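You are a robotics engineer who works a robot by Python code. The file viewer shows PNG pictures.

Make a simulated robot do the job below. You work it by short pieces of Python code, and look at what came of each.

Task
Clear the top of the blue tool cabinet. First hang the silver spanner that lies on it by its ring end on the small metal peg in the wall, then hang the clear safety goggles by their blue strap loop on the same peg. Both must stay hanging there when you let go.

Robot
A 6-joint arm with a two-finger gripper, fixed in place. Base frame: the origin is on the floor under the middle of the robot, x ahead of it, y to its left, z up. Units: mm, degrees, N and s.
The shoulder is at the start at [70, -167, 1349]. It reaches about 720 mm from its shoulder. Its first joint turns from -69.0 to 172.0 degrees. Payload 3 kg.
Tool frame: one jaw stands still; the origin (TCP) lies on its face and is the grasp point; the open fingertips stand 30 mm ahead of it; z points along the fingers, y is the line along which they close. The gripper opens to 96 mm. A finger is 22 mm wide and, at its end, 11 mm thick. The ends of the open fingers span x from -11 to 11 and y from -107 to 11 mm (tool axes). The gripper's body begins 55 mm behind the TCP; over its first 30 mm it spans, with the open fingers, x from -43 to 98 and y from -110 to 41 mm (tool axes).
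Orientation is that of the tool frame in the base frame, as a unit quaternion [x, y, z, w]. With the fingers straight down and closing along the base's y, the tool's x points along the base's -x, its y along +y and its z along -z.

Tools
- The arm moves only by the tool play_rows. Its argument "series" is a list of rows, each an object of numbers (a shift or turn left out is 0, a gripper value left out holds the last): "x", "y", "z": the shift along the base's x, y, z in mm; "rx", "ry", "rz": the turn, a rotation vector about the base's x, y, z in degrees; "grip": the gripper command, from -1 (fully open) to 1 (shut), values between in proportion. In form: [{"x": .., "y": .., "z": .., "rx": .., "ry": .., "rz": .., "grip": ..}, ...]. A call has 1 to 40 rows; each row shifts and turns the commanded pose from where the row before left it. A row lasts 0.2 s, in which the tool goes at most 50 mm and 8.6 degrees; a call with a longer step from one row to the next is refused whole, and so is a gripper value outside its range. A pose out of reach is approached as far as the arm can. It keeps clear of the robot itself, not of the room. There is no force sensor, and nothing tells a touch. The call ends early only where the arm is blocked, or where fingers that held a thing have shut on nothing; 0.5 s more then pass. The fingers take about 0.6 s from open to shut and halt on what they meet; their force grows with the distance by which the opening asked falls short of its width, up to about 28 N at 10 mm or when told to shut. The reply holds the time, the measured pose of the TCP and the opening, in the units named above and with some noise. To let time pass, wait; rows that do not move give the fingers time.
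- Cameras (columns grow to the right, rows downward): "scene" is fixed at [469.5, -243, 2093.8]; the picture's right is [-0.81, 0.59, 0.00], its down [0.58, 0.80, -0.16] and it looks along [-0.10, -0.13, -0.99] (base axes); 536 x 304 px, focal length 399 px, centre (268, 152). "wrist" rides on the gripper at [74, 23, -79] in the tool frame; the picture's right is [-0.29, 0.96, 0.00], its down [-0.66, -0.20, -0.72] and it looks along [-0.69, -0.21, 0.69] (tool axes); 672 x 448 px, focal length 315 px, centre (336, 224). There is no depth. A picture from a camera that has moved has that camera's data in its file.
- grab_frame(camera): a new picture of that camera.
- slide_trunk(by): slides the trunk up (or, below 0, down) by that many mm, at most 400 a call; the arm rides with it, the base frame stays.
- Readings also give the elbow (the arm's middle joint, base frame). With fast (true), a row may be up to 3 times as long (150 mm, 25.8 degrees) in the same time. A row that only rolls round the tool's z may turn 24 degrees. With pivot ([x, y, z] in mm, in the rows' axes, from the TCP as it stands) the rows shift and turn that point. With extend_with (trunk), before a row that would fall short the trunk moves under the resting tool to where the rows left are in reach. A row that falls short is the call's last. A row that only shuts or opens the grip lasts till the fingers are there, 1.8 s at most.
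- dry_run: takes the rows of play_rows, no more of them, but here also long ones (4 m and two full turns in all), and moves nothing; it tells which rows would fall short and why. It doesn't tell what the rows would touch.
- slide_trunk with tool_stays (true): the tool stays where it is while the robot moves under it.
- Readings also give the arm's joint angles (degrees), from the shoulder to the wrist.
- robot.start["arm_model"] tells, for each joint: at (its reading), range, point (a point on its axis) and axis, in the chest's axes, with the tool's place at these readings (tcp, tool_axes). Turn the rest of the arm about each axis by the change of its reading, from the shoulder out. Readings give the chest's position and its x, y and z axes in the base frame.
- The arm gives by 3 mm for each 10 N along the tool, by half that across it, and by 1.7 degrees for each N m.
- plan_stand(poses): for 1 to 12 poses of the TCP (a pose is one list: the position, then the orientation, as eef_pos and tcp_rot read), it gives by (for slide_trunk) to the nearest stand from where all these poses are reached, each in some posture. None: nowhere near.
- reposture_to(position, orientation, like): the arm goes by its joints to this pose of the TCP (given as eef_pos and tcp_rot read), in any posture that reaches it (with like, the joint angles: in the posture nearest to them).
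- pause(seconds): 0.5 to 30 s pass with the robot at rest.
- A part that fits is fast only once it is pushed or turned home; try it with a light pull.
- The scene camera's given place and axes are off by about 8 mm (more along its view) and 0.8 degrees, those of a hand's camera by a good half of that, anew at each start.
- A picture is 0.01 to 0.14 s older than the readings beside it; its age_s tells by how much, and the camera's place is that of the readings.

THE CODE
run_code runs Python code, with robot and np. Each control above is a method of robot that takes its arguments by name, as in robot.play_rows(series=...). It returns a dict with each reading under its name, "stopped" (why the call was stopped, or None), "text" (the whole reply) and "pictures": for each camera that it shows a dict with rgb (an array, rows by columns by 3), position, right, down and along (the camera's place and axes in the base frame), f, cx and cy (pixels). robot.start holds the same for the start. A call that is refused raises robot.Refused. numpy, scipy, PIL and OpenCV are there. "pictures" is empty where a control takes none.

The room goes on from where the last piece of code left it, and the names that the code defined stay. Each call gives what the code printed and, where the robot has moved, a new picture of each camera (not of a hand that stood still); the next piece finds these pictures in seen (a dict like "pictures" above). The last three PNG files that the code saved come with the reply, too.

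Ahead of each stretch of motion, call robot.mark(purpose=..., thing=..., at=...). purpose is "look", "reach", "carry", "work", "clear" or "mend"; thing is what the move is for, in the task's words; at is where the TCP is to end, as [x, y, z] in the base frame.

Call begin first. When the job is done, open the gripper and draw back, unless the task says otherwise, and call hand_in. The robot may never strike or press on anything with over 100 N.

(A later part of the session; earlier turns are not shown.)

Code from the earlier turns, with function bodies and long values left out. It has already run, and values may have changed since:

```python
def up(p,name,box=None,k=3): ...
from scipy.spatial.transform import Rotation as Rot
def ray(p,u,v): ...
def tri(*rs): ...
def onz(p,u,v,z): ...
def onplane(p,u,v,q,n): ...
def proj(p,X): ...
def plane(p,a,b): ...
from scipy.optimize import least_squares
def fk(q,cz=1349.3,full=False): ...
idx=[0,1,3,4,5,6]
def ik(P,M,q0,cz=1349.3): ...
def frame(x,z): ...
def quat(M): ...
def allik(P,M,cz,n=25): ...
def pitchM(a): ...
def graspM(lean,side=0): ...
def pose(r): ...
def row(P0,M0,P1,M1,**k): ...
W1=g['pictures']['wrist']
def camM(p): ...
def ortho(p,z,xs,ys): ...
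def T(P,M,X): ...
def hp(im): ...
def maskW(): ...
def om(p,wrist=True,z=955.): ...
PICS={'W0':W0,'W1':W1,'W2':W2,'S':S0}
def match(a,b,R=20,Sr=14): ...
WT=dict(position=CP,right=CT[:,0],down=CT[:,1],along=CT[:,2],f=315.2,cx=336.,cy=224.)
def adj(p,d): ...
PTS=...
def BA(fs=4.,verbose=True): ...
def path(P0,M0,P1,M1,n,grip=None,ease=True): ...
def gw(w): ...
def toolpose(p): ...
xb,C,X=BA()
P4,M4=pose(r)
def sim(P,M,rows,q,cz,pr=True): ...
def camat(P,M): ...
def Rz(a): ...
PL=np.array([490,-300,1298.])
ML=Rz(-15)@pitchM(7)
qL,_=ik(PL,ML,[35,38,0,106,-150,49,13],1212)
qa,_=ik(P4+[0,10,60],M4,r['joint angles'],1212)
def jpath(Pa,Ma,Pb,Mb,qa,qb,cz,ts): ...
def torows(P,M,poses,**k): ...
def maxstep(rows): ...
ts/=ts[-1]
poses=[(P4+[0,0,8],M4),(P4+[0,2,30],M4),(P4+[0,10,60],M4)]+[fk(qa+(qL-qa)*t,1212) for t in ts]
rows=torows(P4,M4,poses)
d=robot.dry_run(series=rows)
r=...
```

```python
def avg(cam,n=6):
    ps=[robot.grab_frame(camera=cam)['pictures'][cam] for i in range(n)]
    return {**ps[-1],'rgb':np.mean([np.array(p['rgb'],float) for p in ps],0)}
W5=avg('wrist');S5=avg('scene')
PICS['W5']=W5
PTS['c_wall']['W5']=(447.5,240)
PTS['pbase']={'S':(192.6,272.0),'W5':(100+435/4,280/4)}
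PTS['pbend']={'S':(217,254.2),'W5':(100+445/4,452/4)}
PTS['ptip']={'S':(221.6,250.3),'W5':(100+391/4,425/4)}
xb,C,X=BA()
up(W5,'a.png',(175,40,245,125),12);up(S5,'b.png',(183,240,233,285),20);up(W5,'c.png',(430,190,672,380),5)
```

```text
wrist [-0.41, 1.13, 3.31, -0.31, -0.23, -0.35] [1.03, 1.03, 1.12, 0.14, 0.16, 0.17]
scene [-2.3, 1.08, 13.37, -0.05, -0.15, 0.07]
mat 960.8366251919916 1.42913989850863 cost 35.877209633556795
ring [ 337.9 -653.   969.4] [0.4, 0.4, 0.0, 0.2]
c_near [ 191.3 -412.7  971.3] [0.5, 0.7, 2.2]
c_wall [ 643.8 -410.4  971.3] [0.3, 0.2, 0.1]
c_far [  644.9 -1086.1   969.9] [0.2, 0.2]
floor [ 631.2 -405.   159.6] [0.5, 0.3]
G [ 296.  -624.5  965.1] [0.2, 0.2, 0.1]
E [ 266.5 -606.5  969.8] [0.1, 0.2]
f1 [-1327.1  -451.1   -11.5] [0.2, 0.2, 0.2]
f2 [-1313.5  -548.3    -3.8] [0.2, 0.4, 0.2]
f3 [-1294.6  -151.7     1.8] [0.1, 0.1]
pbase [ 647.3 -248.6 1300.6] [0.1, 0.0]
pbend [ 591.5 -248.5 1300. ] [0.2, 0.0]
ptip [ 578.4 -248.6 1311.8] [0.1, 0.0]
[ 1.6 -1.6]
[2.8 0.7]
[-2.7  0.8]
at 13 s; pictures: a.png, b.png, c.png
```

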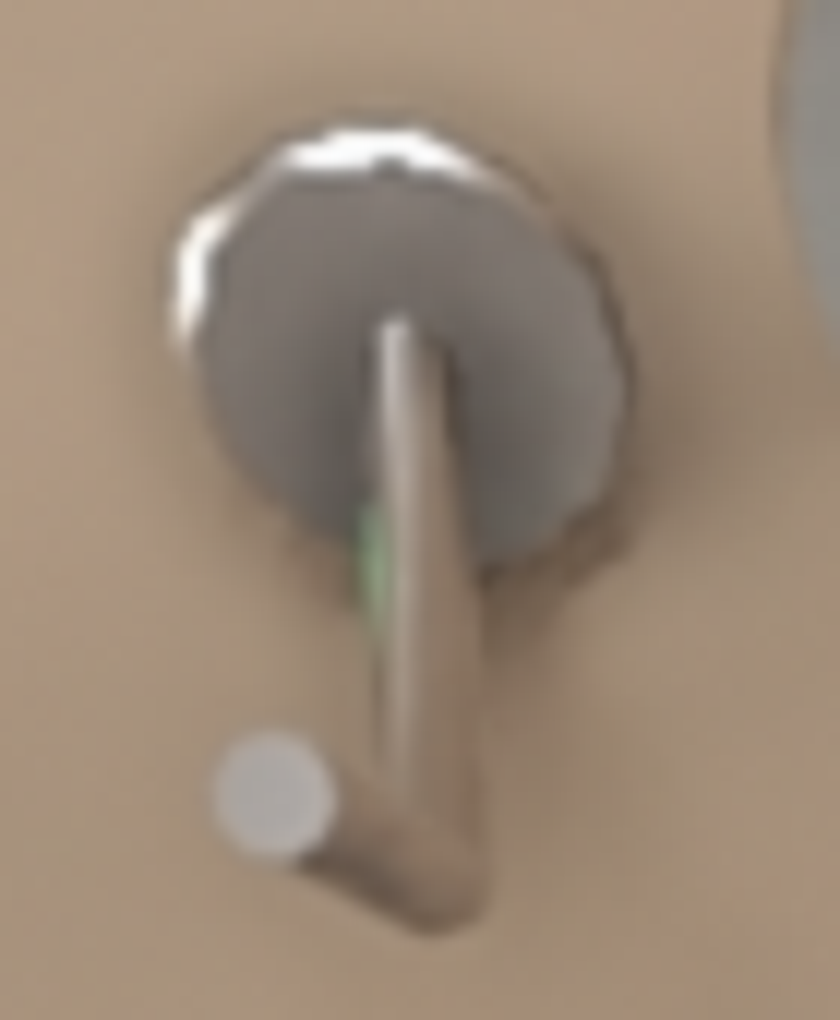

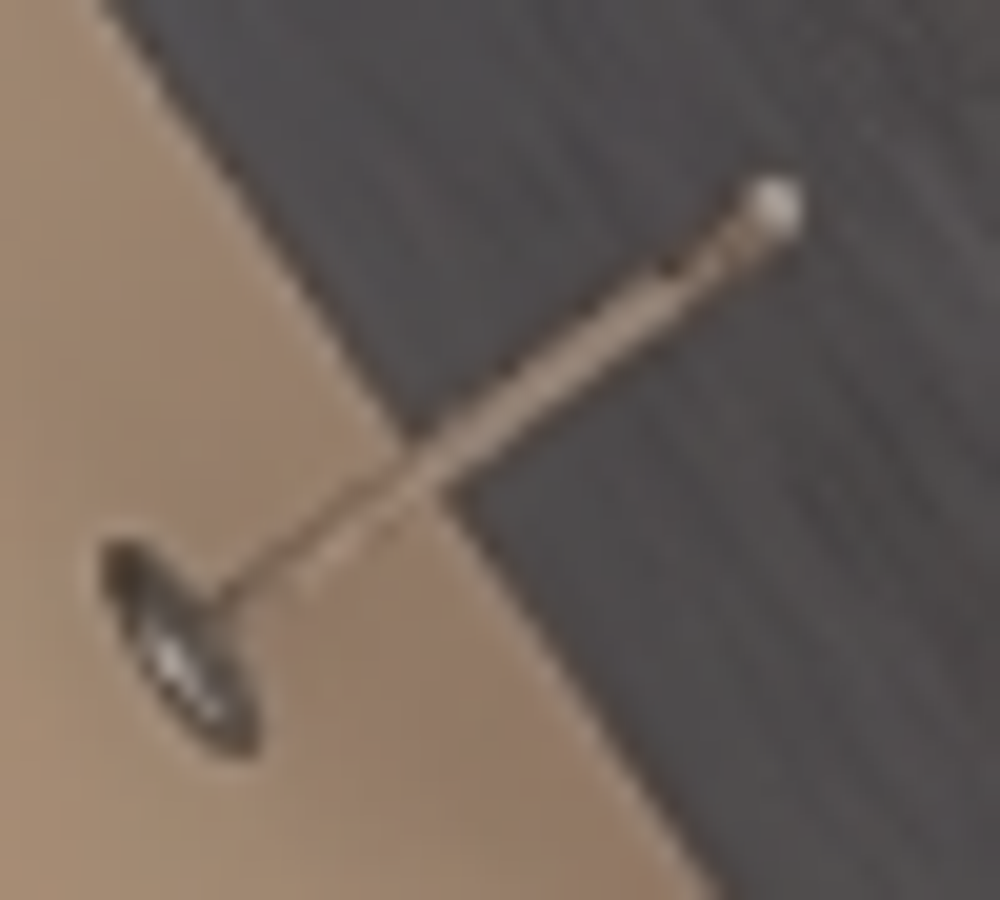

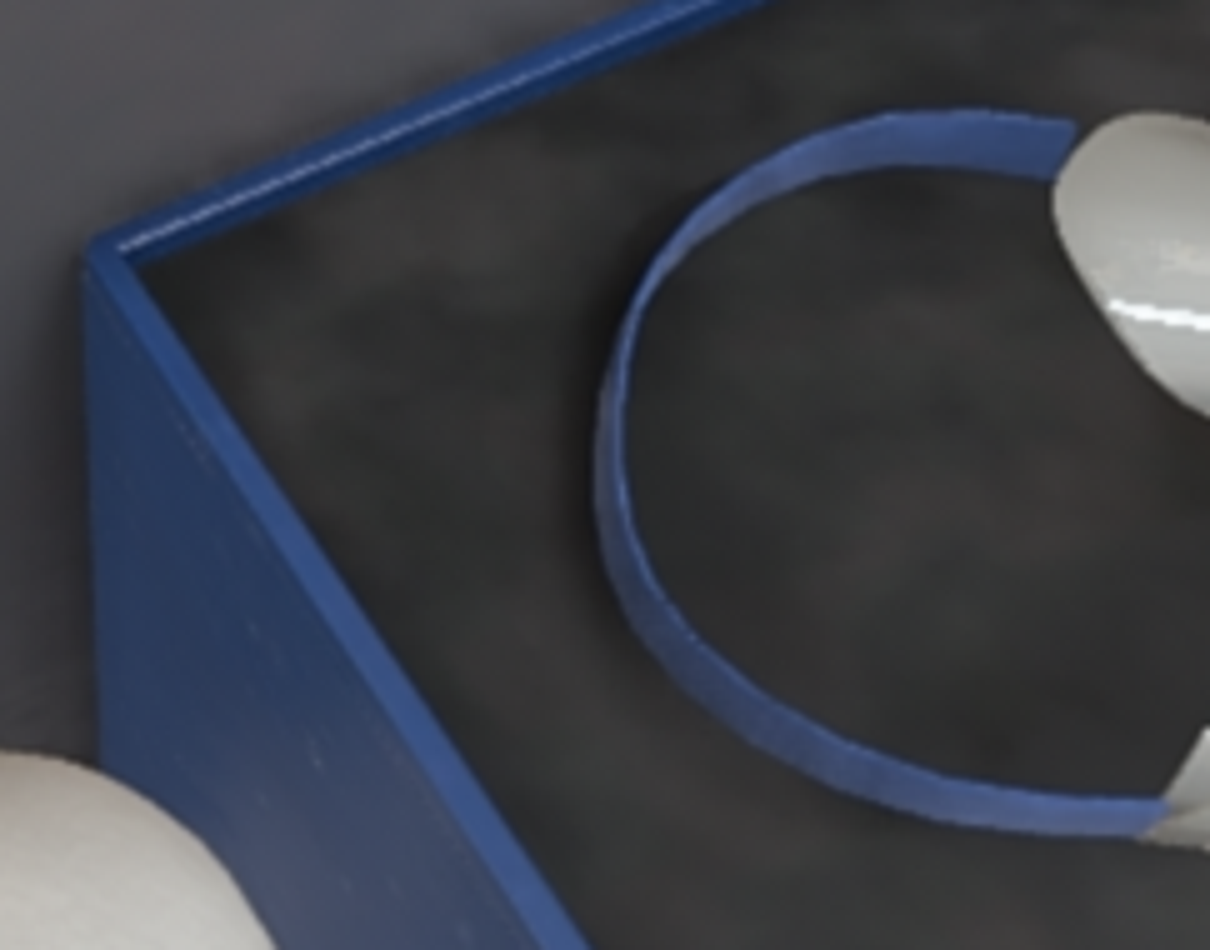

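```python
w=adj(WT,xb[:6])
rn=onz(w,275.5,57,20.9);print(rn,[np.linalg.norm(onz(w,100+a/4,b/4,20.9)-rn) for a,b in [(600,205),(800,250),(690,122),(715,333)]])
pp=np.array([onz(w,100+a/4,b/4,20.9) for a,b in [(600,200),(620,153),(660,124),(712,123),(765,152),(797,200),(803,257),(783,304),(745,332),(692,333),(642,305),(608,258)]]);print(pp.mean(0),np.linalg.norm(pp-pp.mean(0),axis=1))
RC=pp.mean(0)+[0,0,4]
tip,bend,base=X['ptip'],X['pbend'],X['pbase']
ta=(tip-bend)/np.linalg.norm(tip-bend)
P5,M5=toolpose(W5)
Mi=Rz(-3)@pitchM(27);Pi=tip+ta*16-Mi@RC
c=camat(Pi,Mi);print(Pi,[proj(c,a) for a in (tip,bend,base)])
rows=path(P5,M5,Pi,Mi,7);print(maxstep(rows));sim(P5,M5,rows,r['joint angles'],1212)
d=robot.dry_run(series=rows);print(d['text'])
if d['text'].startswith('every row'):
    r=robot.play_rows(series=rows);print(r['text'])
    W6=avg('wrist');up(W6,'a.png',(200,0,360,140),7);print(toolpose(W6)[0])
    S6=avg('scene');up(S6,'b.png',(183,215,263,285),12)
```

```text
[44.  -5.6 20.9] [np.float64(7.306535753246088), np.float64(7.184147007984113), np.float64(6.823719022635819), np.float64(7.570994815930459)]
[43.8 -5.7 20.9] [7.4 7.2 7.2 7.2 7.3 7.4 7.4 7.4 7.6 7.6 7.5 7.5]
[ 524.2 -252.1 1294.8] [array([286.9,  50.3]), array([294.8,  48.1]), array([277.3, -48.8])]
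(np.float64(10.267669082828357), np.float64(4.3824762193934905))
[ 492.6 -290.2 1299.9] [  48.4   58.3    0.   121.9 -145.    83.7   31.4] 0.0
[ 497.5 -284.3 1299.1] [  51.    54.3    0.   119.6 -144.2   86.9   27. ] 0.0
[ 503.6 -276.9 1298.1] [  54.    49.6    0.   116.6 -143.8   90.9   22.2] 0.0
[ 510.2 -269.  1297.1] [  57.2   45.1    0.   113.2 -143.8   95.    17.8] 0.0
[ 516.3 -261.6 1296.1] [  60.    41.2    0.   109.8 -144.1   98.7   14.1] 0.0
[ 521.2 -255.7 1295.3] [  62.2   38.3    0.   106.9 -144.6  101.4   11.4] 0.0
[ 524.2 -252.1 1294.8] [  63.5   36.7    0.   105.1 -145.   103.     9.9] 0.0
every row is in reach
t: 15.8
eef_pos: [526.0, -255.1, 1294.4]
tcp_rot: [0.852, -0.023, 0.523, 0.014]
gripper_width: 12.1
joint angles: [63.4, 36.8, 0.0, 105.3, -144.9, 103.0, 10.1]
elbow: [273.6, -323.5, 1144.6]
joints allow a turn about the tool's z of: [160.0, -180.0]
trunk travel left (down, up): [-792.0, 148.0]
chest position: [1.6, -3.1, 1212.0]
chest axes: [[1.0, 0.0, -0.001], [0.0, 1.0, 0.002], [0.001, -0.002, 1.0]]
[ 524.7 -253.4 1293.6]
at 16 s; pictures: scene, wrist, a.png, b.png
```

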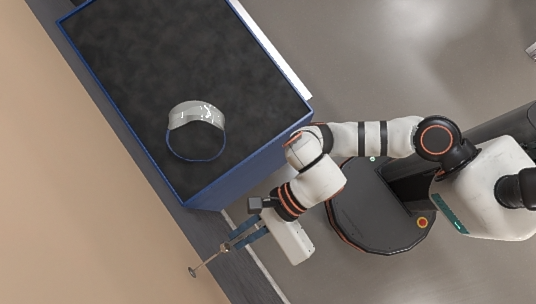

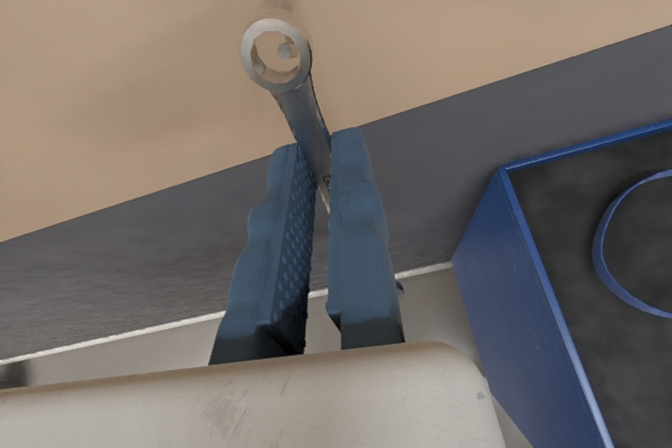

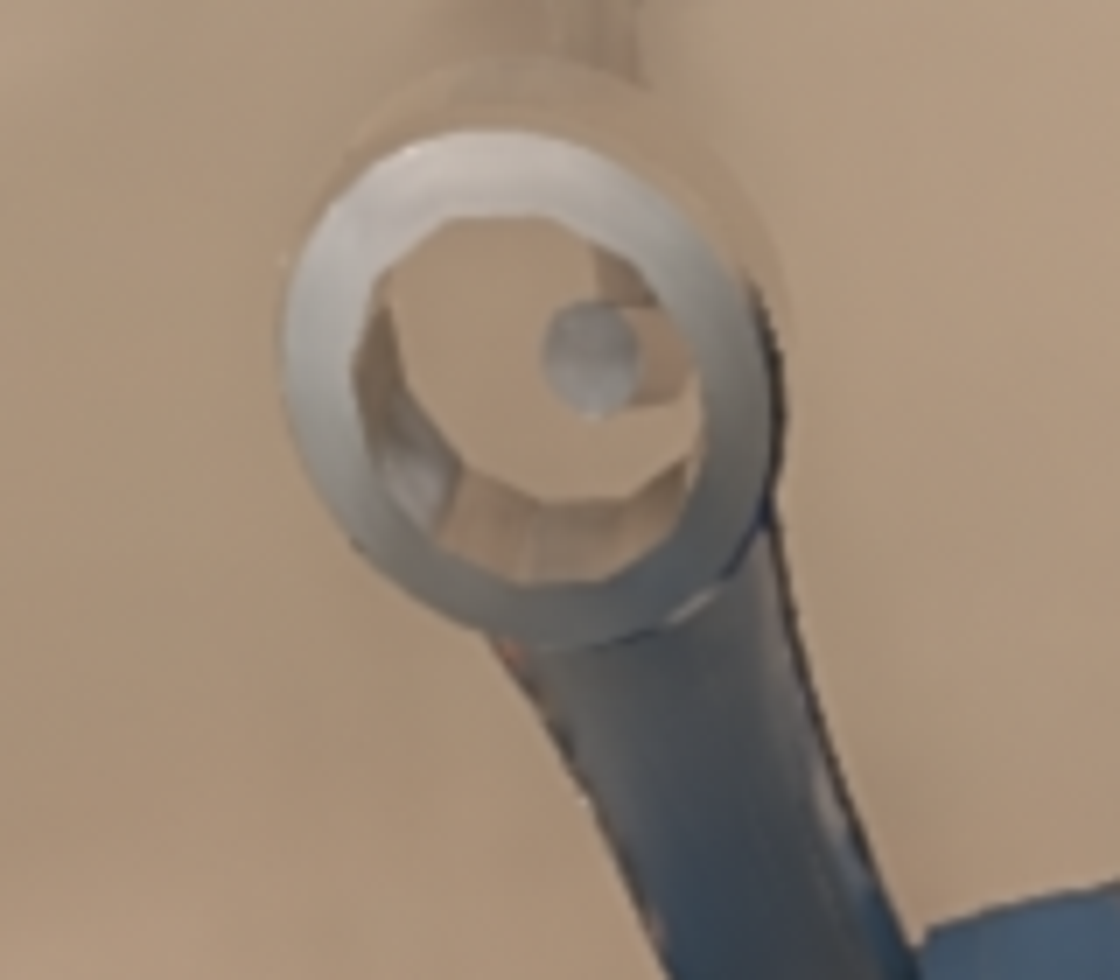

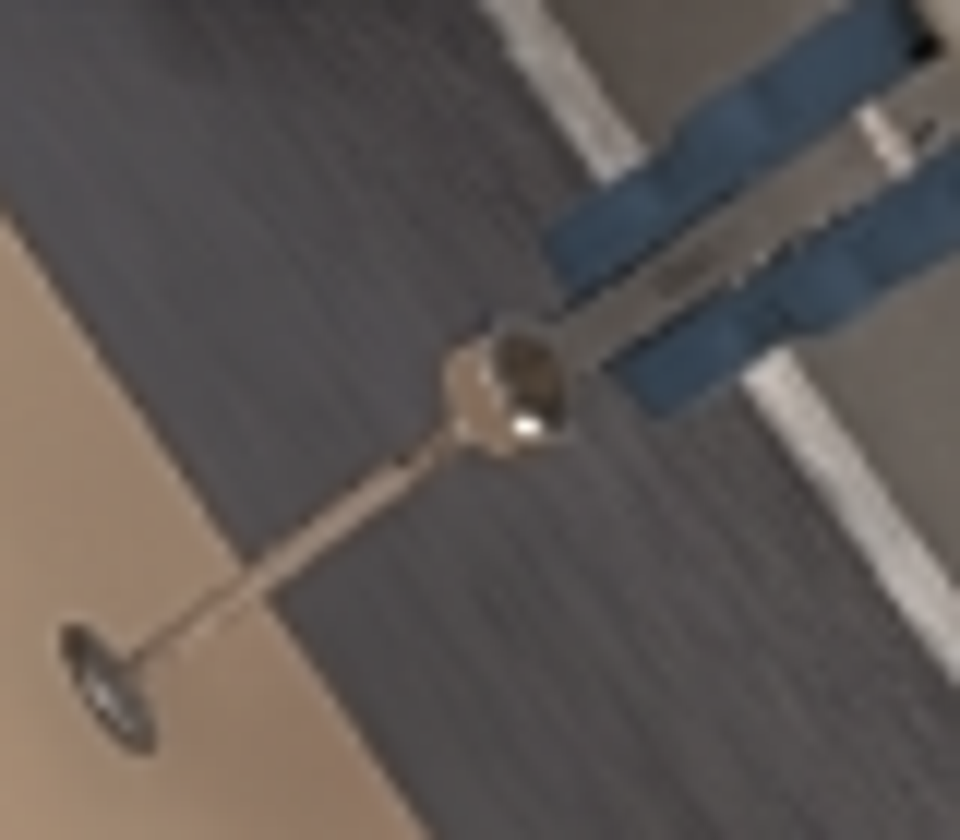

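```python
PICS['W6']=W6;PTS['ptip']['W6']=(200+592/7,358/7);PTS['c_wall']['W6']=(499,165);PTS['floor']['W6']=(451,262)
del PTS['floor']['W6']
xb,C,X=BA(verbose=False);tip,bend,base=X['ptip'],X['pbend'],X['pbase'];print(tip,bend,base)
w=adj(WT,xb[:6])
def truepose(c):
    M=camM(c)@camM(w).T;return c['position']-M@w['position'],M
P6,M6=truepose(C['W6']);print(P6,P6+M6@RC, T(P6,M6,tip)-RC)
def rp(c,a,yw=-2): M=Rz(yw)@pitchM(a);return np.array(c)-M@RC,M
ta=(tip-bend)/np.linalg.norm(tip-bend)
poses=[rp(tip+ta*12,27,-3),rp(tip+ta*6,27,-3),rp(tip,27,-3),rp(tip-ta*5,26.5,-3),rp(tip-ta*10,25,-3),rp(tip-ta*14,23,-3),rp(bend+[0.5,0,0.8],20,-3),rp(bend+[4,0,0.3],17,-3),rp(bend+[8,0,0],14,-3)]
rows=torows(P6,M6,poses);print(maxstep(rows))
robot.mark(purpose="carry",thing="silver spanner",at=rp([636,-248.6,1297],0)[0].tolist())
r=robot.play_rows(series=rows);print(r['text'])
W7=avg('wrist');up(W7,'a.png',(200,0,360,140),7);P7,M7=toolpose(W7);print(P7,poses[-1][0],P7+M7@RC)
S7=avg('scene');up(S7,'b.png',(183,215,263,285),12)
```

```text
[ 576.3 -249.4 1312.8] [ 590.2 -249.  1300.7] [ 646.1 -249.  1301.1]
[ 524.4 -253.3 1293.7] [ 566.8 -249.9 1321.3] [-3.2 -1.1 12.3]
(np.float64(6.902883921795743), np.float64(3.000000000000002))
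t: 18.0
eef_pos: [565.0, -255.2, 1264.3]
tcp_rot: [0.787, -0.021, 0.616, 0.017]
gripper_width: 12.1
joint angles: [49.3, 38.8, 0.0, 107.7, -148.1, 78.0, 12.5]
elbow: [243.1, -332.6, 1100.6]
joints allow a turn about the tool's z of: [160.0, -180.0]
trunk travel left (down, up): [-792.0, 148.0]
chest position: [1.7, -3.3, 1212.1]
chest axes: [[1.0, 0.0, -0.0011], [0.0, 1.0, 0.0022], [0.0011, -0.0022, 1.0]]
[ 564.8 -253.9 1264.6] [ 563.2 -252.8 1264.2] [ 599.7 -250.2 1301.2]
at 18 s; pictures: scene, wrist, a.png, b.png
```

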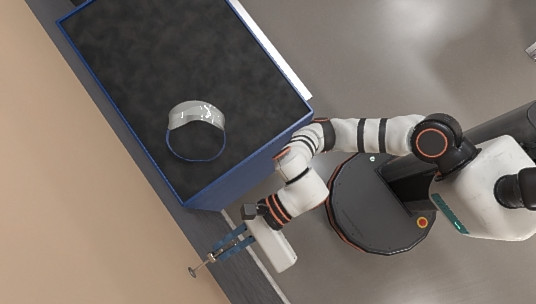

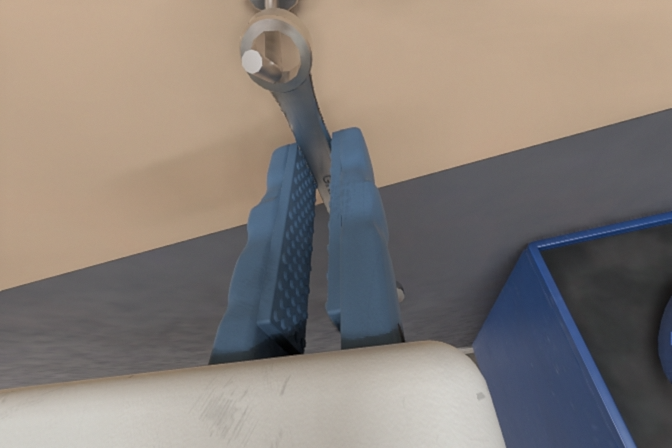

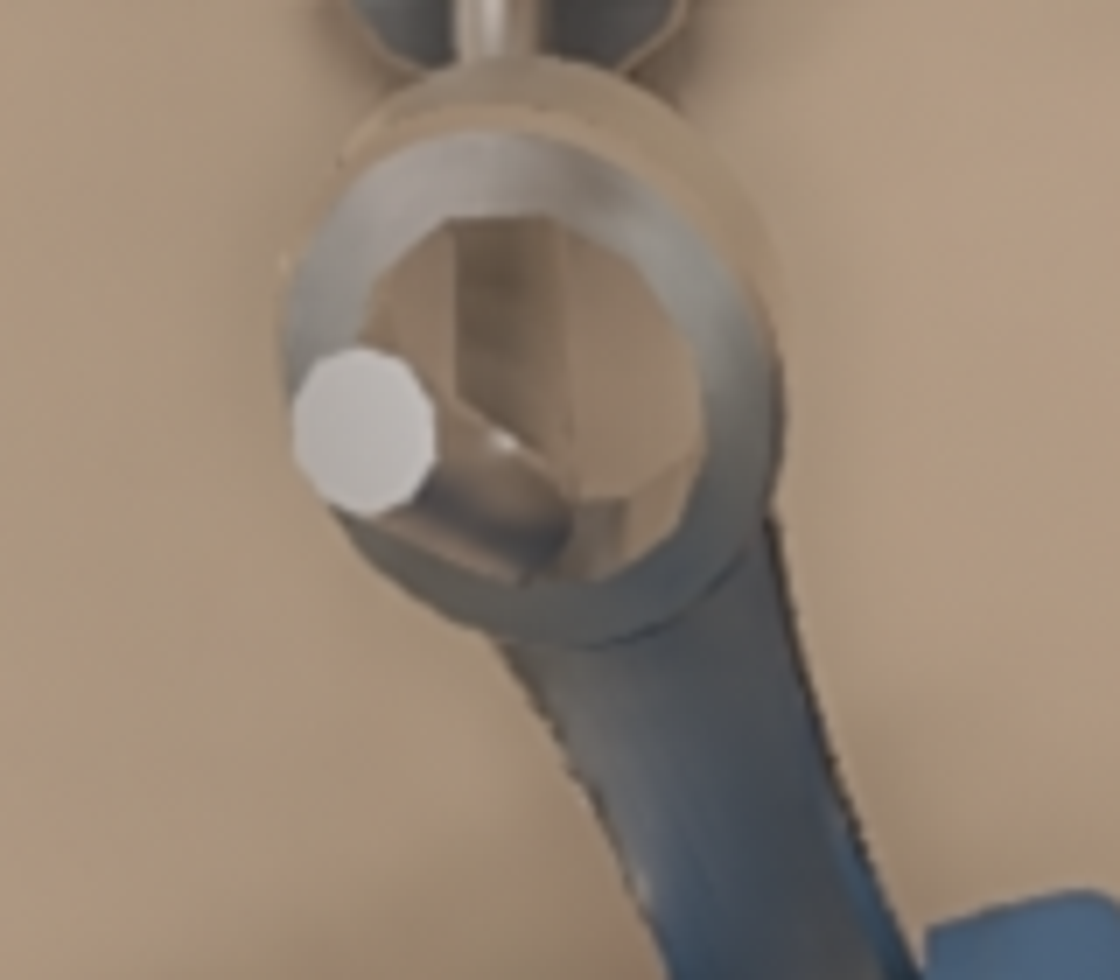

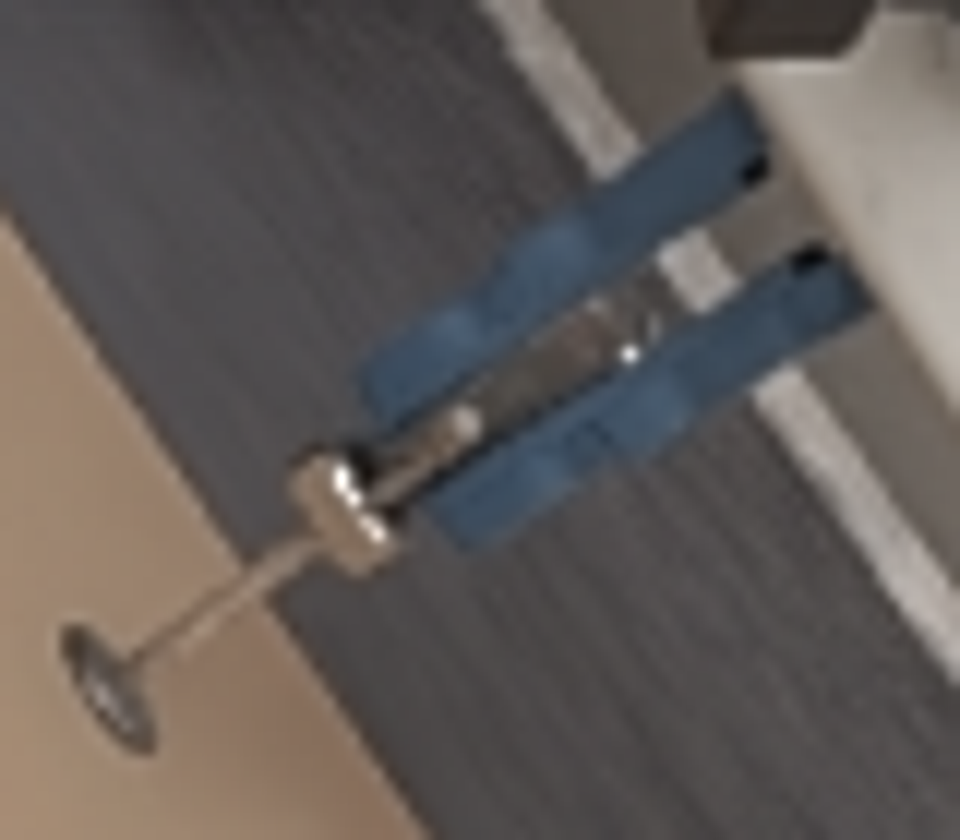

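```python
PICS['W7']=W7;PTS['ptip']['W7']=(200+365/7,431/7)
xb,C,X=BA(verbose=False);tip,bend,base=X['ptip'],X['pbend'],X['pbase'];print(tip,bend,base)
w=adj(WT,xb[:6]);P7,M7=truepose(C['W7']);print(P7+M7@RC)
y=(tip[1]+base[1])/2;z=(bend[2]+base[2])/2
poses=[rp([604,y,z],11.5,-2.5),rp([612,y,z],8,-2),rp([621,y,z],4.5,-1),rp([629,y,z-.5],2,-.5),rp([634,y,z-2],.5,0),rp([635,y,z-4],0,0)]
r=robot.play_rows(series=torows(P7,M7,poses));print(r['text'])
W8=avg('wrist');up(W8,'a.png',(200,0,360,140),7);P8,M8=toolpose(W8);print(P8,poses[-1][0],P8+M8@RC)
S8=avg('scene');up(S8,'b.png',(183,215,263,285),12)
```

```text
[ 575.7 -249.4 1313.6] [ 589.9 -249.  1301.3] [ 645.7 -249.  1301.7]
[ 599.4 -250.3 1300.7]
t: 19.4
eef_pos: [609.5, -254.0, 1253.4]
tcp_rot: [0.706, 0.001, 0.708, -0.001]
gripper_width: 12.1
joint angles: [42.4, 35.4, 0.0, 100.1, -149.8, 50.6, 7.4]
elbow: [235.3, -320.6, 1072.2]
joints allow a turn about the tool's z of: [160.0, -180.0]
trunk travel left (down, up): [-792.0, 148.0]
chest position: [1.6, -3.3, 1212.1]
chest axes: [[1.0, -0.0001, -0.001], [0.0001, 1.0, 0.0022], [0.001, -0.0022, 1.0]]
[ 608.9 -252.9 1253.4] [ 610.1 -254.9 1253.7] [ 633.7 -247.3 1297.2]
at 19 s; pictures: scene, wrist, a.png, b.png
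```

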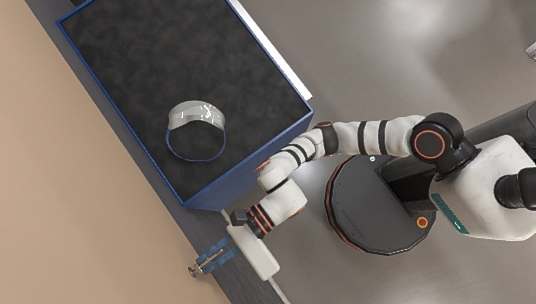

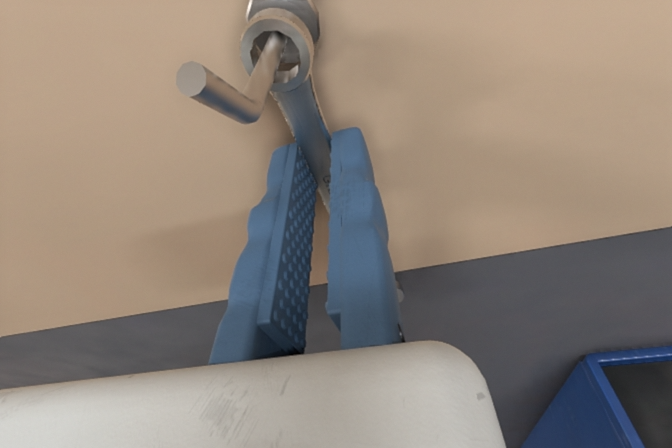

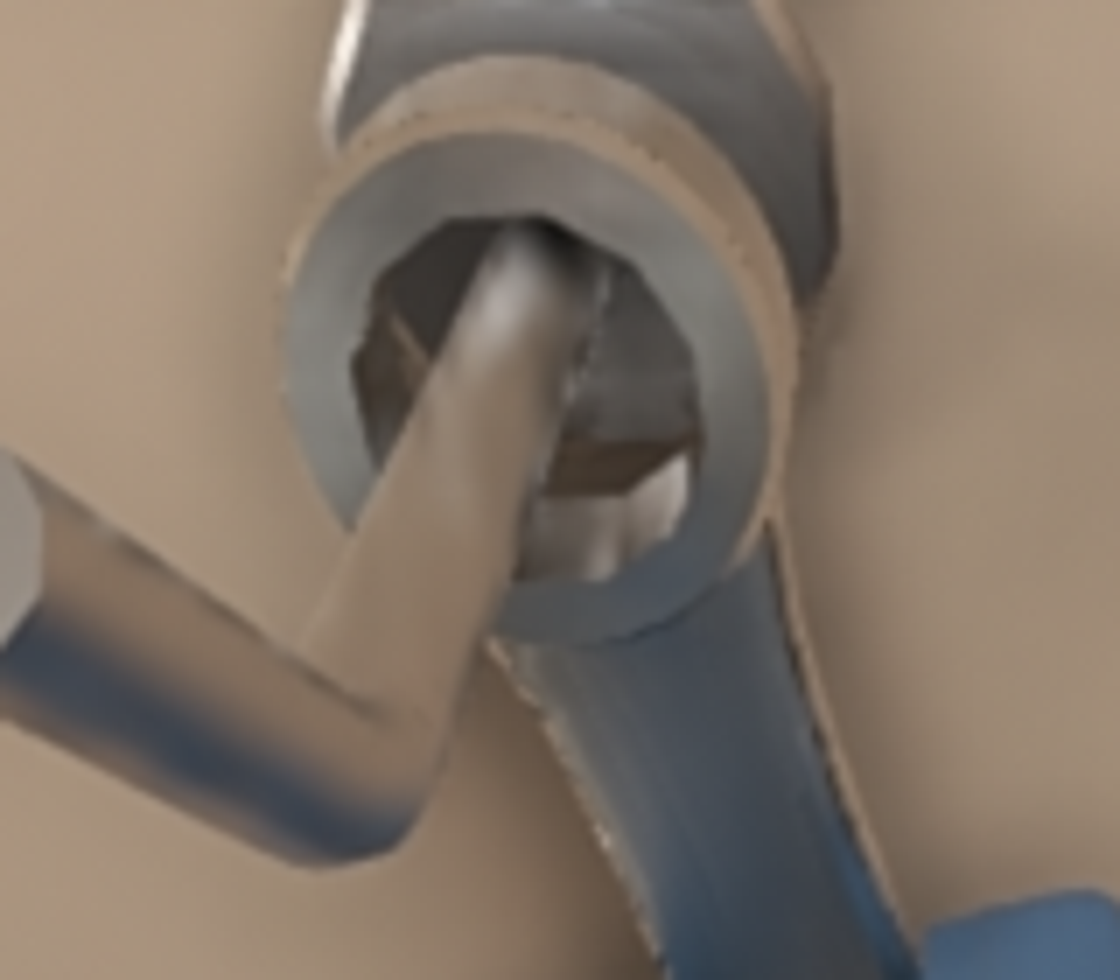

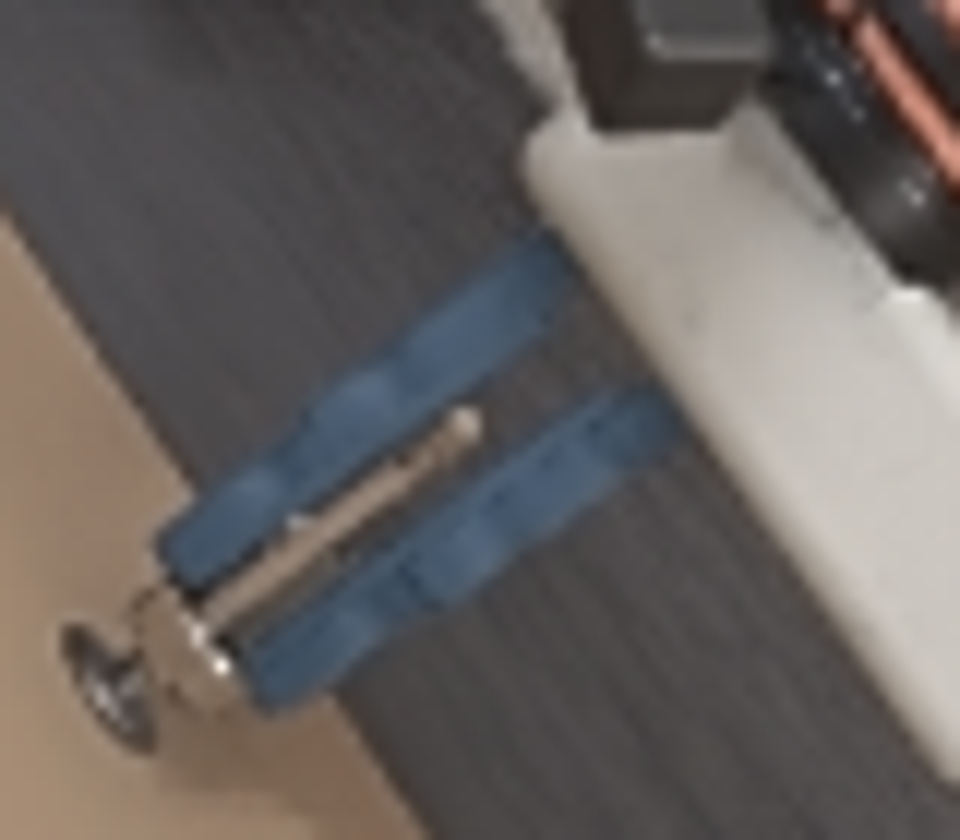

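```python
PICS['W8']=W8;PTS['ptip']['W8']=(191.5,79.5);PTS['pbend']['W8']=(200+345/7,770/7)
xb,C,X=BA(verbose=False);tip,bend,base=X['ptip'],X['pbend'],X['pbase'];print(tip,bend,base,xb[12])
w=adj(WT,xb[:6])
up(W6,'a.png',(570,155,672,330),6);up(W1,'b.png',(0,0,160,90),8);up(S5,'c.png',(155,90,240,175),12)
top5=[(430+a/5,190+b/5) for a,b in [(1076,122),(980,110),(890,115),(800,143),(720,192),(660,260),(628,330),(617,420),(624,500),(650,575),(695,640),(770,698),(850,742),(940,774),(1040,793),(1160,800)]]
top0=[(95+a/7,90+b/7) for a,b in [(545,772),(620,795),(700,798),(800,765),(870,710),(925,620),(950,520),(960,420),(950,345),(890,268),(820,220),(740,187),(660,175),(570,173)]]
from scipy.interpolate import splprep,splev
def dens(p,n=300): t,_=splprep(np.array(p).T,s=0);return np.array(splev(np.linspace(0,1,n),t)).T
def f(x,ret=False):
    n=np.array([x[1],x[2],1.]);q=[520,-520,x[0]]
    A=dens([onplane(C['W5'],*uv,q,n) for uv in top5]);B=np.array([onplane(C['W0'],*uv,q,n) for uv in top0])
    if ret: return A,B
    return np.linalg.norm(A[None]-B[1:-1,None],axis=2).min(1)
print(tri(ray(C['W5'],*top5[0]),ray(C['W0'],*top0[0]),ray(C['S'],155+148/12,90+470/12)))
```

```text
[ 576.8 -249.2 1312.8] [ 590.6 -248.9 1300.8] [ 646.5 -248.9 1301.2] 960.834800261664
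(array([ 556.3, -604.8, 1006.3]), [0.7, 1.0, 0.7])
at 19 s; pictures: a.png, b.png, c.png
```

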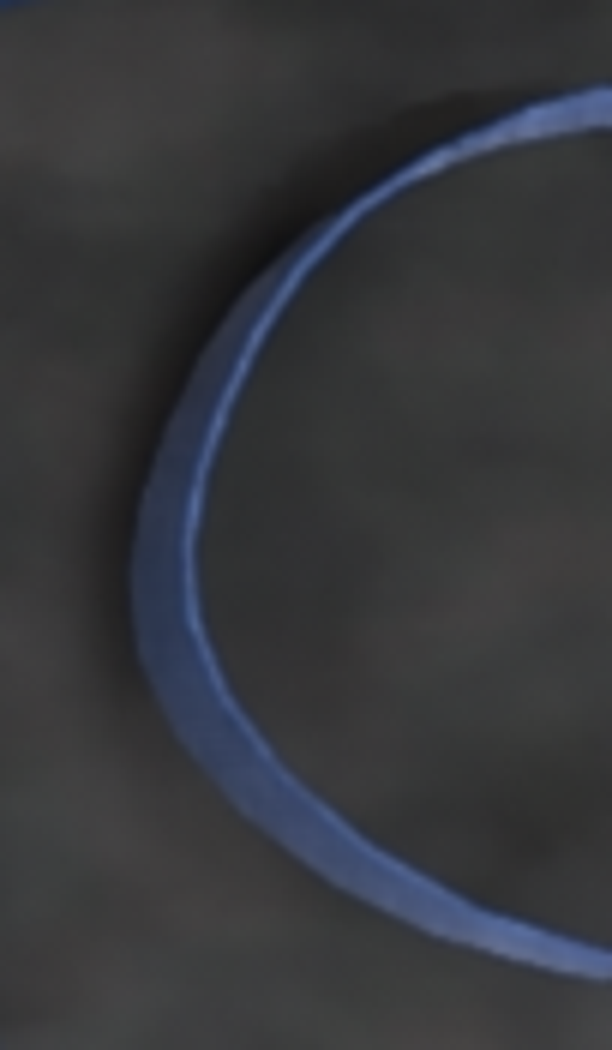

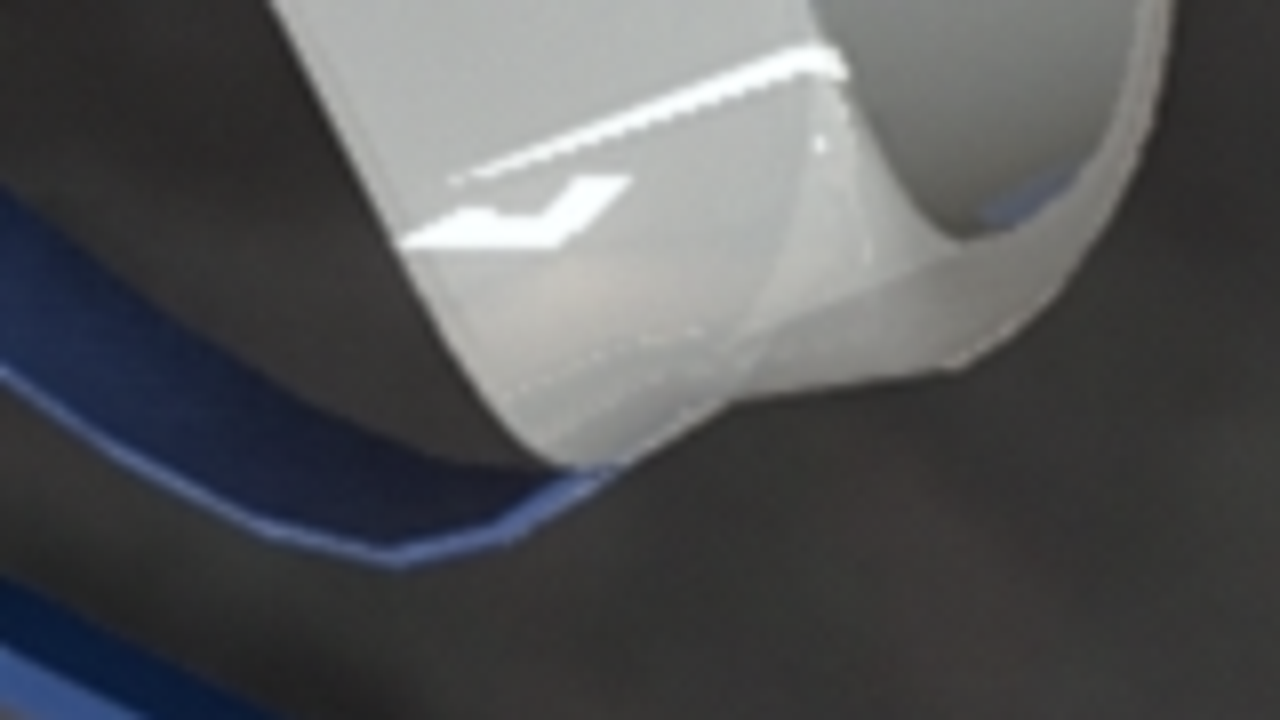

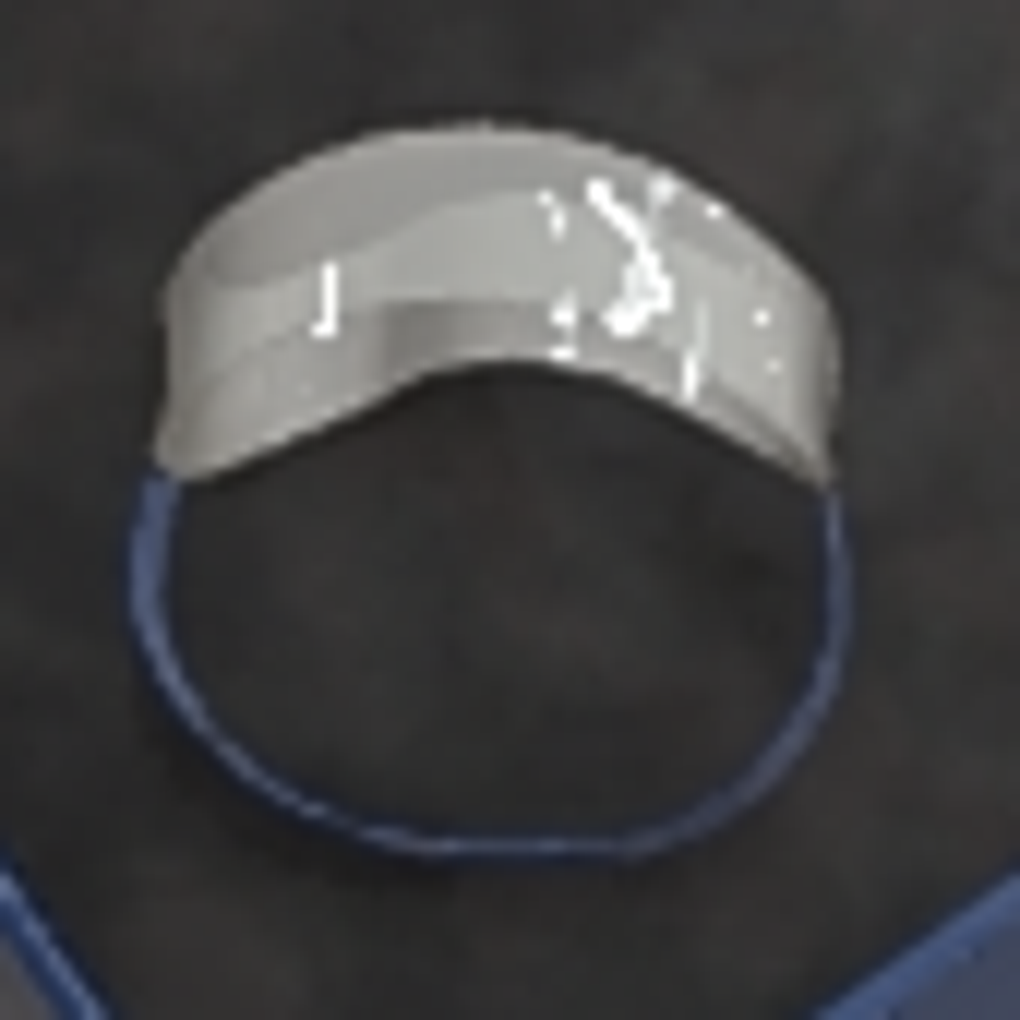

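```python
topS=[(155+a/12,90+b/12) for a,b in [(148,480),(138,570),(150,640),(200,720),(270,790),(350,826),(440,845),(540,845),(640,846),(720,812),(790,745),(832,670),(843,590),(833,500)]]
top6=[(570+a/6,155+b/6) for a,b in [(600,92),(500,125),(420,168),(340,220),(270,315),(215,440),(190,560),(198,635),(240,720),(300,795),(380,860),(480,910),(600,955)]]
top1=[(a/8,b/8) for a,b in [(5,372),(120,452),(260,528),(395,560),(505,533),(600,475)]]
def f(x,ret=False):
    n=np.array([x[1],x[2],1.]);q=[520,-520,x[0]]
    g=lambda k,L:np.array([onplane(C[k],*uv,q,n) for uv in L])
    A=dens(g('W5',top5),1500);B=np.vstack([g('W0',top0)[1:-1],g('S',topS)[1:-1],g('W6',top6),g('W1',top1)])
    if ret: return A,B
    return np.linalg.norm(A[None]-B[:,None],axis=2).min(1)
rr=least_squares(f,[995,.1,.1],x_scale=[10,.1,.1]);print(rr.x.round(3).tolist(),np.sqrt((rr.fun**2).mean()))
A,B=f(rr.x,True);ng=np.array([rr.x[1],rr.x[2],1]);ng/=np.linalg.norm(ng)
og=(A[0]+A[-1])/2;ey=(A[0]-A[-1]);print(np.linalg.norm(ey));ey/=np.linalg.norm(ey)
G=np.c_[np.cross(ey,-ng),ey,-ng];print(og,G.round(3).tolist())
for a in A[::75]: print(a,T(og,G,a))
print('bottom',T(og,G,tri(ray(C['W5'],430+1052/5,190+180/5),ray(C['W0'],95+565/7,90+712/7))[0]))
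print('bottom2',T(og,G,onplane(C['W0'],95+545/7,90+230/7,A[-1],ey)))
for uv in [(490,125),(510,360)]:
    for h in (-25,0,45): print(uv,T(og,G,onplane(C['S'],155+uv[0]/12,90+uv[1]/12,og+G[:,2]*h,ng)))
```

```text
[998.189, 0.129, 0.273] 5.41122034150311
148.31108638497315
[ 494.3 -553.7 1010.7] [[0.591, 0.797, -0.124], [0.756, -0.601, -0.261], [-0.282, 0.061, -0.957]]
[ 553.4 -598.2 1015.2] [ 0.  74.2 -0. ]
[ 563.9 -590.9 1011.9] [12.7 77.9 -0. ]
[ 572.4 -581.3 1008.1] [26.  78.7  0. ]
[ 577.6 -569.8 1004.3] [38.9 75.7  0. ]
[ 579.4 -557.1 1000.6] [50.6 69.3  0. ]
[ 578.5 -544.2  997.3] [60.7 60.6  0. ]
[ 575.1 -531.8  994.3] [68.9 50.2  0. ]
[ 569.5 -520.   991.8] [75.3 38.5 -0. ]
[ 562.2 -509.   989.7] [79.8 26.  -0. ]
[ 553.4 -499.3  988.2] [82.4 13.  -0. ]
[ 543.3 -490.7  987.2] [83.2 -0.2  0. ]
[ 532.5 -482.9  986.5] [ 82.9 -13.5   0. ]
[ 521.  -476.3  986.2] [ 81.2 -26.7  -0. ]
[ 508.7 -471.5  986.4] [ 77.5 -39.4  -0. ]
[ 495.6 -468.9  987.4] [ 71.5 -51.3   0. ]
[ 482.6 -469.9  989.3] [ 62.5 -60.9   0. ]
[ 470.2 -473.8  992. ] [ 51.4 -68.3   0. ]
[ 458.8 -479.8  995.1] [ 39.2 -73.7   0. ]
[ 449.  -488.1  998.6] [ 26.2 -76.2   0. ]
[ 441.2 -498.2 1002.4] [ 12.9 -76.1   0. ]
bottom [ 3.  76.1 28.3]
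bottom2 [ -0.8 -74.2   1. ]
(490, 125) [-82.6  -2.2 -25. ]
(490, 125) [-82.5   1.    0. ]
(490, 125) [-82.4   6.8  45. ]
(510, 360) [-30.8  -7.1 -25. ]
(510, 360) [-29.5  -4.    0. ]
(510, 360) [-27.2   1.6  45. ]
at 19 s; pictures: none, as the robot has not moved
```

```python
top0=[(95+a/7,90+b/7) for a,b in [(545,772),(620,793),(700,796),(800,763),(870,708),(925,620),(950,520),(941,440),(900,368),(830,302),(750,261),(650,235),(545,230)]]
rr=least_squares(f,[995,.1,.1],x_scale=[10,.1,.1]);print(rr.x.round(3).tolist(),np.sqrt((rr.fun**2).mean()))
A,B=f(rr.x,True);ng=np.array([rr.x[1],rr.x[2],1]);ng/=np.linalg.norm(ng)
Aend=onplane(C['W0'],*top0[-1],A[0],ng)
og=(A[0]+Aend)/2;ey=(A[0]-Aend);print(np.linalg.norm(ey));ey/=np.linalg.norm(ey)
G=np.c_[np.cross(ey,-ng),ey,-ng];print(og,G.round(3).tolist())
for a in list(A[::75])+[A[-1]]: print(a,T(og,G,a))
print('bottom',T(og,G,tri(ray(C['W5'],430+1052/5,190+180/5),ray(C['W0'],95+565/7,90+712/7))[0]))
print('bottom2',T(og,G,onplane(C['W0'],95+570/7,90+173/7,Aend,ey)))
for uv in [(490,125),(510,360)]:
    for h in (-25,0,45): print(uv,T(og,G,onplane(C['S'],155+uv[0]/12,90+uv[1]/12,og+G[:,2]*h,ng)))
```

```text
[996.809, 0.148, 0.219] 1.9426082786845786
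153.5827731021708
[ 494.7 -555.8 1008.4] [[0.595, 0.791, -0.143], [0.762, -0.612, -0.211], [-0.255, 0.017, -0.967]]
[ 555.5 -602.8 1009.7] [-0.  76.8  0. ]
[ 566.1 -595.2 1006.4] [12.9 80.5 -0. ]
[ 574.6 -585.2 1003. ] [26.5 81.   0. ]
[ 579.6 -573.2  999.7] [39.5 77.6  0. ]
[ 581.2 -560.1  996.6] [51.2 70.8  0. ]
[ 580.1 -546.9  993.8] [61.3 61.8  0. ]
[ 576.5 -534.1  991.6] [69.5 51.1  0. ]
[ 570.8 -522.   989.8] [75.8 39.2  0. ]
[ 563.5 -510.8  988.4] [80.4 26.5  0. ]
[ 554.6 -500.6  987.5] [83.  13.3 -0. ]
[ 544.5 -491.7  987. ] [84.  -0.2 -0. ]
[ 533.7 -483.6  986.8] [ 83.7 -13.7  -0. ]
[ 522.2 -476.7  987. ] [ 82.1 -27.1  -0. ]
[ 509.8 -471.3  987.7] [ 78.6 -40.1  -0. ]
[ 496.7 -468.2  988.9] [ 72.9 -52.3  -0. ]
[ 483.5 -468.8  991. ] [ 64.1 -62.4  -0. ]
[ 470.8 -472.6  993.7] [ 52.9 -70.1  -0. ]
[ 459.1 -478.6  996.7] [ 40.6 -75.6  -0. ]
[ 449.2 -487.1 1000.1] [ 27.4 -78.2  -0. ]
[ 441.3 -497.4 1003.5] [ 13.9 -78.1  -0. ]
[ 435.1 -508.7 1006.9] [  0.8 -75.9  -0. ]
bottom [ 3.1 75.7 22.3]
bottom2 [  3.1 -76.8  21.7]
(490, 125) [-81.2  -4.2 -25. ]
(490, 125) [-81.8   0.2   0. ]
(490, 125) [-83.    8.1  45. ]
(510, 360) [-29.2  -9.3 -25. ]
(510, 360) [-28.6  -5.   -0. ]
(510, 360) [-27.6   2.7  45. ]
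at 19 s; pictures: none, as the robot has not moved
```

```python
P8,M8=pose(r);q8=np.array(r['joint angles'])
Mq=G@Rz(3.5);Pq=og+G@[24,-77,-11]
qq,e=ik(Pq,Mq,[45,60,0,40,-140,95,-100],1212);print(Pq,qq,e)
Ppre=Pq+Mq@[0,8,-45];qpre,e=ik(Ppre,Mq,qq,1212);print(qpre,e)
Pup=Pq+Mq@[0,8,-85];qup,e=ik(Pup,Mq,qq,1212);print(Pup,qup,e)
for P,a in [([500,-172,1280],8),([540,-172,1275],4),([578,-172,1275],3),([578,-172,1245],3)]:
    print(ik(np.array(P,float),pitchM(a)@Rz(3.5),q8,1212))
Pb=P8+[-70,-6,-5];Mb=pitchM(5);qb,e=ik(Pb,Mb,q8,1212);print(qb,e)
for t in np.linspace(0,1,9):
    P,M,pts=fk(qb+(qup-qb)*t,1212,True);print(P,M[:,2]*10,P+M@[98,41,-55],P+M@[98,-110,-55],pts[3])
```

```text
[ 449.7 -488.1 1011.6] [  51.4   48.6    0.    55.  -164.   113.2  -82.8] 7.810330939300933
[  56.5   48.9    0.    55.5 -164.   115.   -84. ] 22.16766066072147
[ 467.8 -475.4 1094. ] [  61.1   48.9    0.    55.  -164.   115.   -84.9] 39.72553754575611
(array([  47.3,   29.5,    0. ,  129. , -156.1,   90.4,   21.6]), np.float64(3.9113009410403984e-13))
(array([  44.4,   24.3,    0. ,  122.2, -161.7,   78.5,   16.4]), np.float64(2.9548672969806283e-13))
(array([  46.3,   19.7,    0. ,  113. , -164. ,   71.2,   11.4]), np.float64(1.2540445252112211))
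(array([  40.4,   20.8,    0. ,  114.5, -164. ,   66.7,   12.5]), np.float64(2.1477122664777184))
[  35.    55.5    0.   115.4 -141.2   57.6   24.8] 6.009038002404987e-13
[ 539.5 -260.  1248.4] [10.  -0.  -0.9] [ 493.3 -301.  1350.8] [ 493.3 -150.  1350.8] [ 177.4 -383.6 1105.9]
[ 555.4 -314.2 1232.9] [ 9.7 -1.5 -2.1] [ 520.4 -329.4 1346.3] [ 537.5 -182.3 1316.7] [ 185.2 -381.4 1109.8]
[ 561.5 -363.9 1213.4] [ 9.  -2.8 -3.4] [ 546.9 -357.9 1332. ] [ 568.9 -219.6 1275.5] [ 192.9 -379.2 1114.2]
[ 559.  -407.  1190.7] [ 8.  -3.7 -4.8] [ 570.1 -385.7 1307.9] [ 583.7 -256.9 1230.3] [ 200.5 -376.9 1119.2]
[ 549.2 -441.8 1165.8] [ 6.7 -4.2 -6.1] [ 586.8 -410.4 1275. ] [ 580.9 -289.  1185.4] [ 207.8 -374.6 1124.8]
[ 533.7 -467.1 1140.4] [ 5.2 -4.2 -7.4] [ 594.9 -429.1 1235.9] [ 561.7 -312.4 1145.9] [ 214.9 -372.3 1130.9]
[ 513.9 -482.5 1116. ] [ 3.6 -3.8 -8.5] [ 592.9 -438.9 1194.5] [ 529.5 -326.  1116.8] [ 221.7 -369.8 1137.6]
[ 491.5 -488.3 1094.4] [ 1.9 -3.  -9.3] [ 581.2 -438.4 1155.8] [ 489.4 -331.3 1101.9] [ 228.1 -367.4 1144.9]
[ 467.8 -485.5 1077.2] [ 0.3 -1.9 -9.8] [ 561.1 -427.6 1124.6] [ 446.4 -331.8 1102.8] [ 234.2 -364.9 1152.6]
at 19 s; pictures: none, as the robot has not moved
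```

```python
def Ry(a): return Rot.from_euler('y',a,degrees=True).as_matrix()
def grel(gx,gy,yaw,lean):
    M=Rz(yaw)@Ry(lean);return np.array([gx,gy,10.])-M@[0,0,20],M
def hangG(xe,zt,a,yw=0):
    M=Rz(yw)@pitchM(a);return np.array([xe,-249,zt])-M@[82.5,0,0],M
for gx,gy,yaw in [(24,-79,3.5),(42,-75.5,20)]:
  for lean in (-15,0,15):
    pr,mr=grel(gx,gy,yaw,lean)
    for cz in (1290,1350):
        P=og+G@pr;M=G@mr
        a=ik(P,M,qq,cz);b=ik(P+[0,0,60],M,qq,cz)
        o,H=hangG(589,1303,3);c=ik(o+H@pr,H@mr,q8,cz)
        print(gx,lean,cz,*[(x[0][idx].round().astype(int).tolist(),round(float(x[1]),1)) for x in(a,b,c)])
```

```text
24 -15 1290 ([36, 47, 62, -164, 106, -76], 42.9) ([40, 50, 67, -164, 114, -78], 43.2) ([37, 19, 113, -163, 76, 11], 0.0)
24 -15 1350 ([33, 44, 55, -164, 96, -75], 47.2) ([36, 47, 62, -164, 106, -76], 42.9) ([26, 20, 112, -164, 66, 11], 0.5)
24 0 1290 ([46, 45, 48, -164, 102, -81], 3.1) ([50, 48, 54, -164, 111, -82], 5.0) ([26, 23, 115, -164, 53, 14], 7.4)
24 0 1350 ([43, 43, 40, -164, 91, -81], 6.4) ([46, 45, 48, -164, 102, -81], 3.1) ([18, 22, 112, -164, 41, 12], 11.0)
24 15 1290 ([42, 51, 44, -144, 96, -83], 0.0) ([48, 54, 49, -145, 105, -83], 0.0) ([19, 22, 110, -164, 27, 11], 19.2)
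24 15 1350 ([42, 48, 34, -146, 85, -87], 0.0) ([42, 51, 44, -144, 96, -83], 0.0) ([13, 18, 103, -164, 13, 6], 16.6)
42 -15 1290 ([39, 45, 57, -164, 106, -60], 53.5) ([43, 47, 63, -164, 115, -62], 54.1) ([39, 24, 110, -154, 74, 26], 0.0)
42 -15 1350 ([37, 42, 50, -164, 96, -60], 57.3) ([39, 45, 57, -164, 106, -60], 53.5) ([29, 24, 110, -155, 64, 26], 0.0)
42 0 1290 ([46, 44, 48, -164, 101, -63], 8.9) ([50, 46, 54, -164, 110, -64], 10.4) ([29, 23, 115, -164, 57, 31], 4.9)
42 0 1350 ([43, 41, 40, -164, 90, -63], 12.3) ([46, 44, 48, -164, 101, -63], 8.9) ([20, 23, 113, -164, 45, 30], 9.0)
42 15 1290 ([38, 50, 51, -144, 93, -63], 0.0) ([44, 53, 55, -144, 103, -62], 0.0) ([23, 24, 111, -164, 33, 29], 31.7)
42 15 1350 ([37, 46, 42, -146, 83, -66], 0.0) ([38, 50, 51, -144, 93, -63], 0.0) ([15, 20, 105, -164, 18, 24], 31.9)
at 19 s; pictures: none, as the robot has not moved
```

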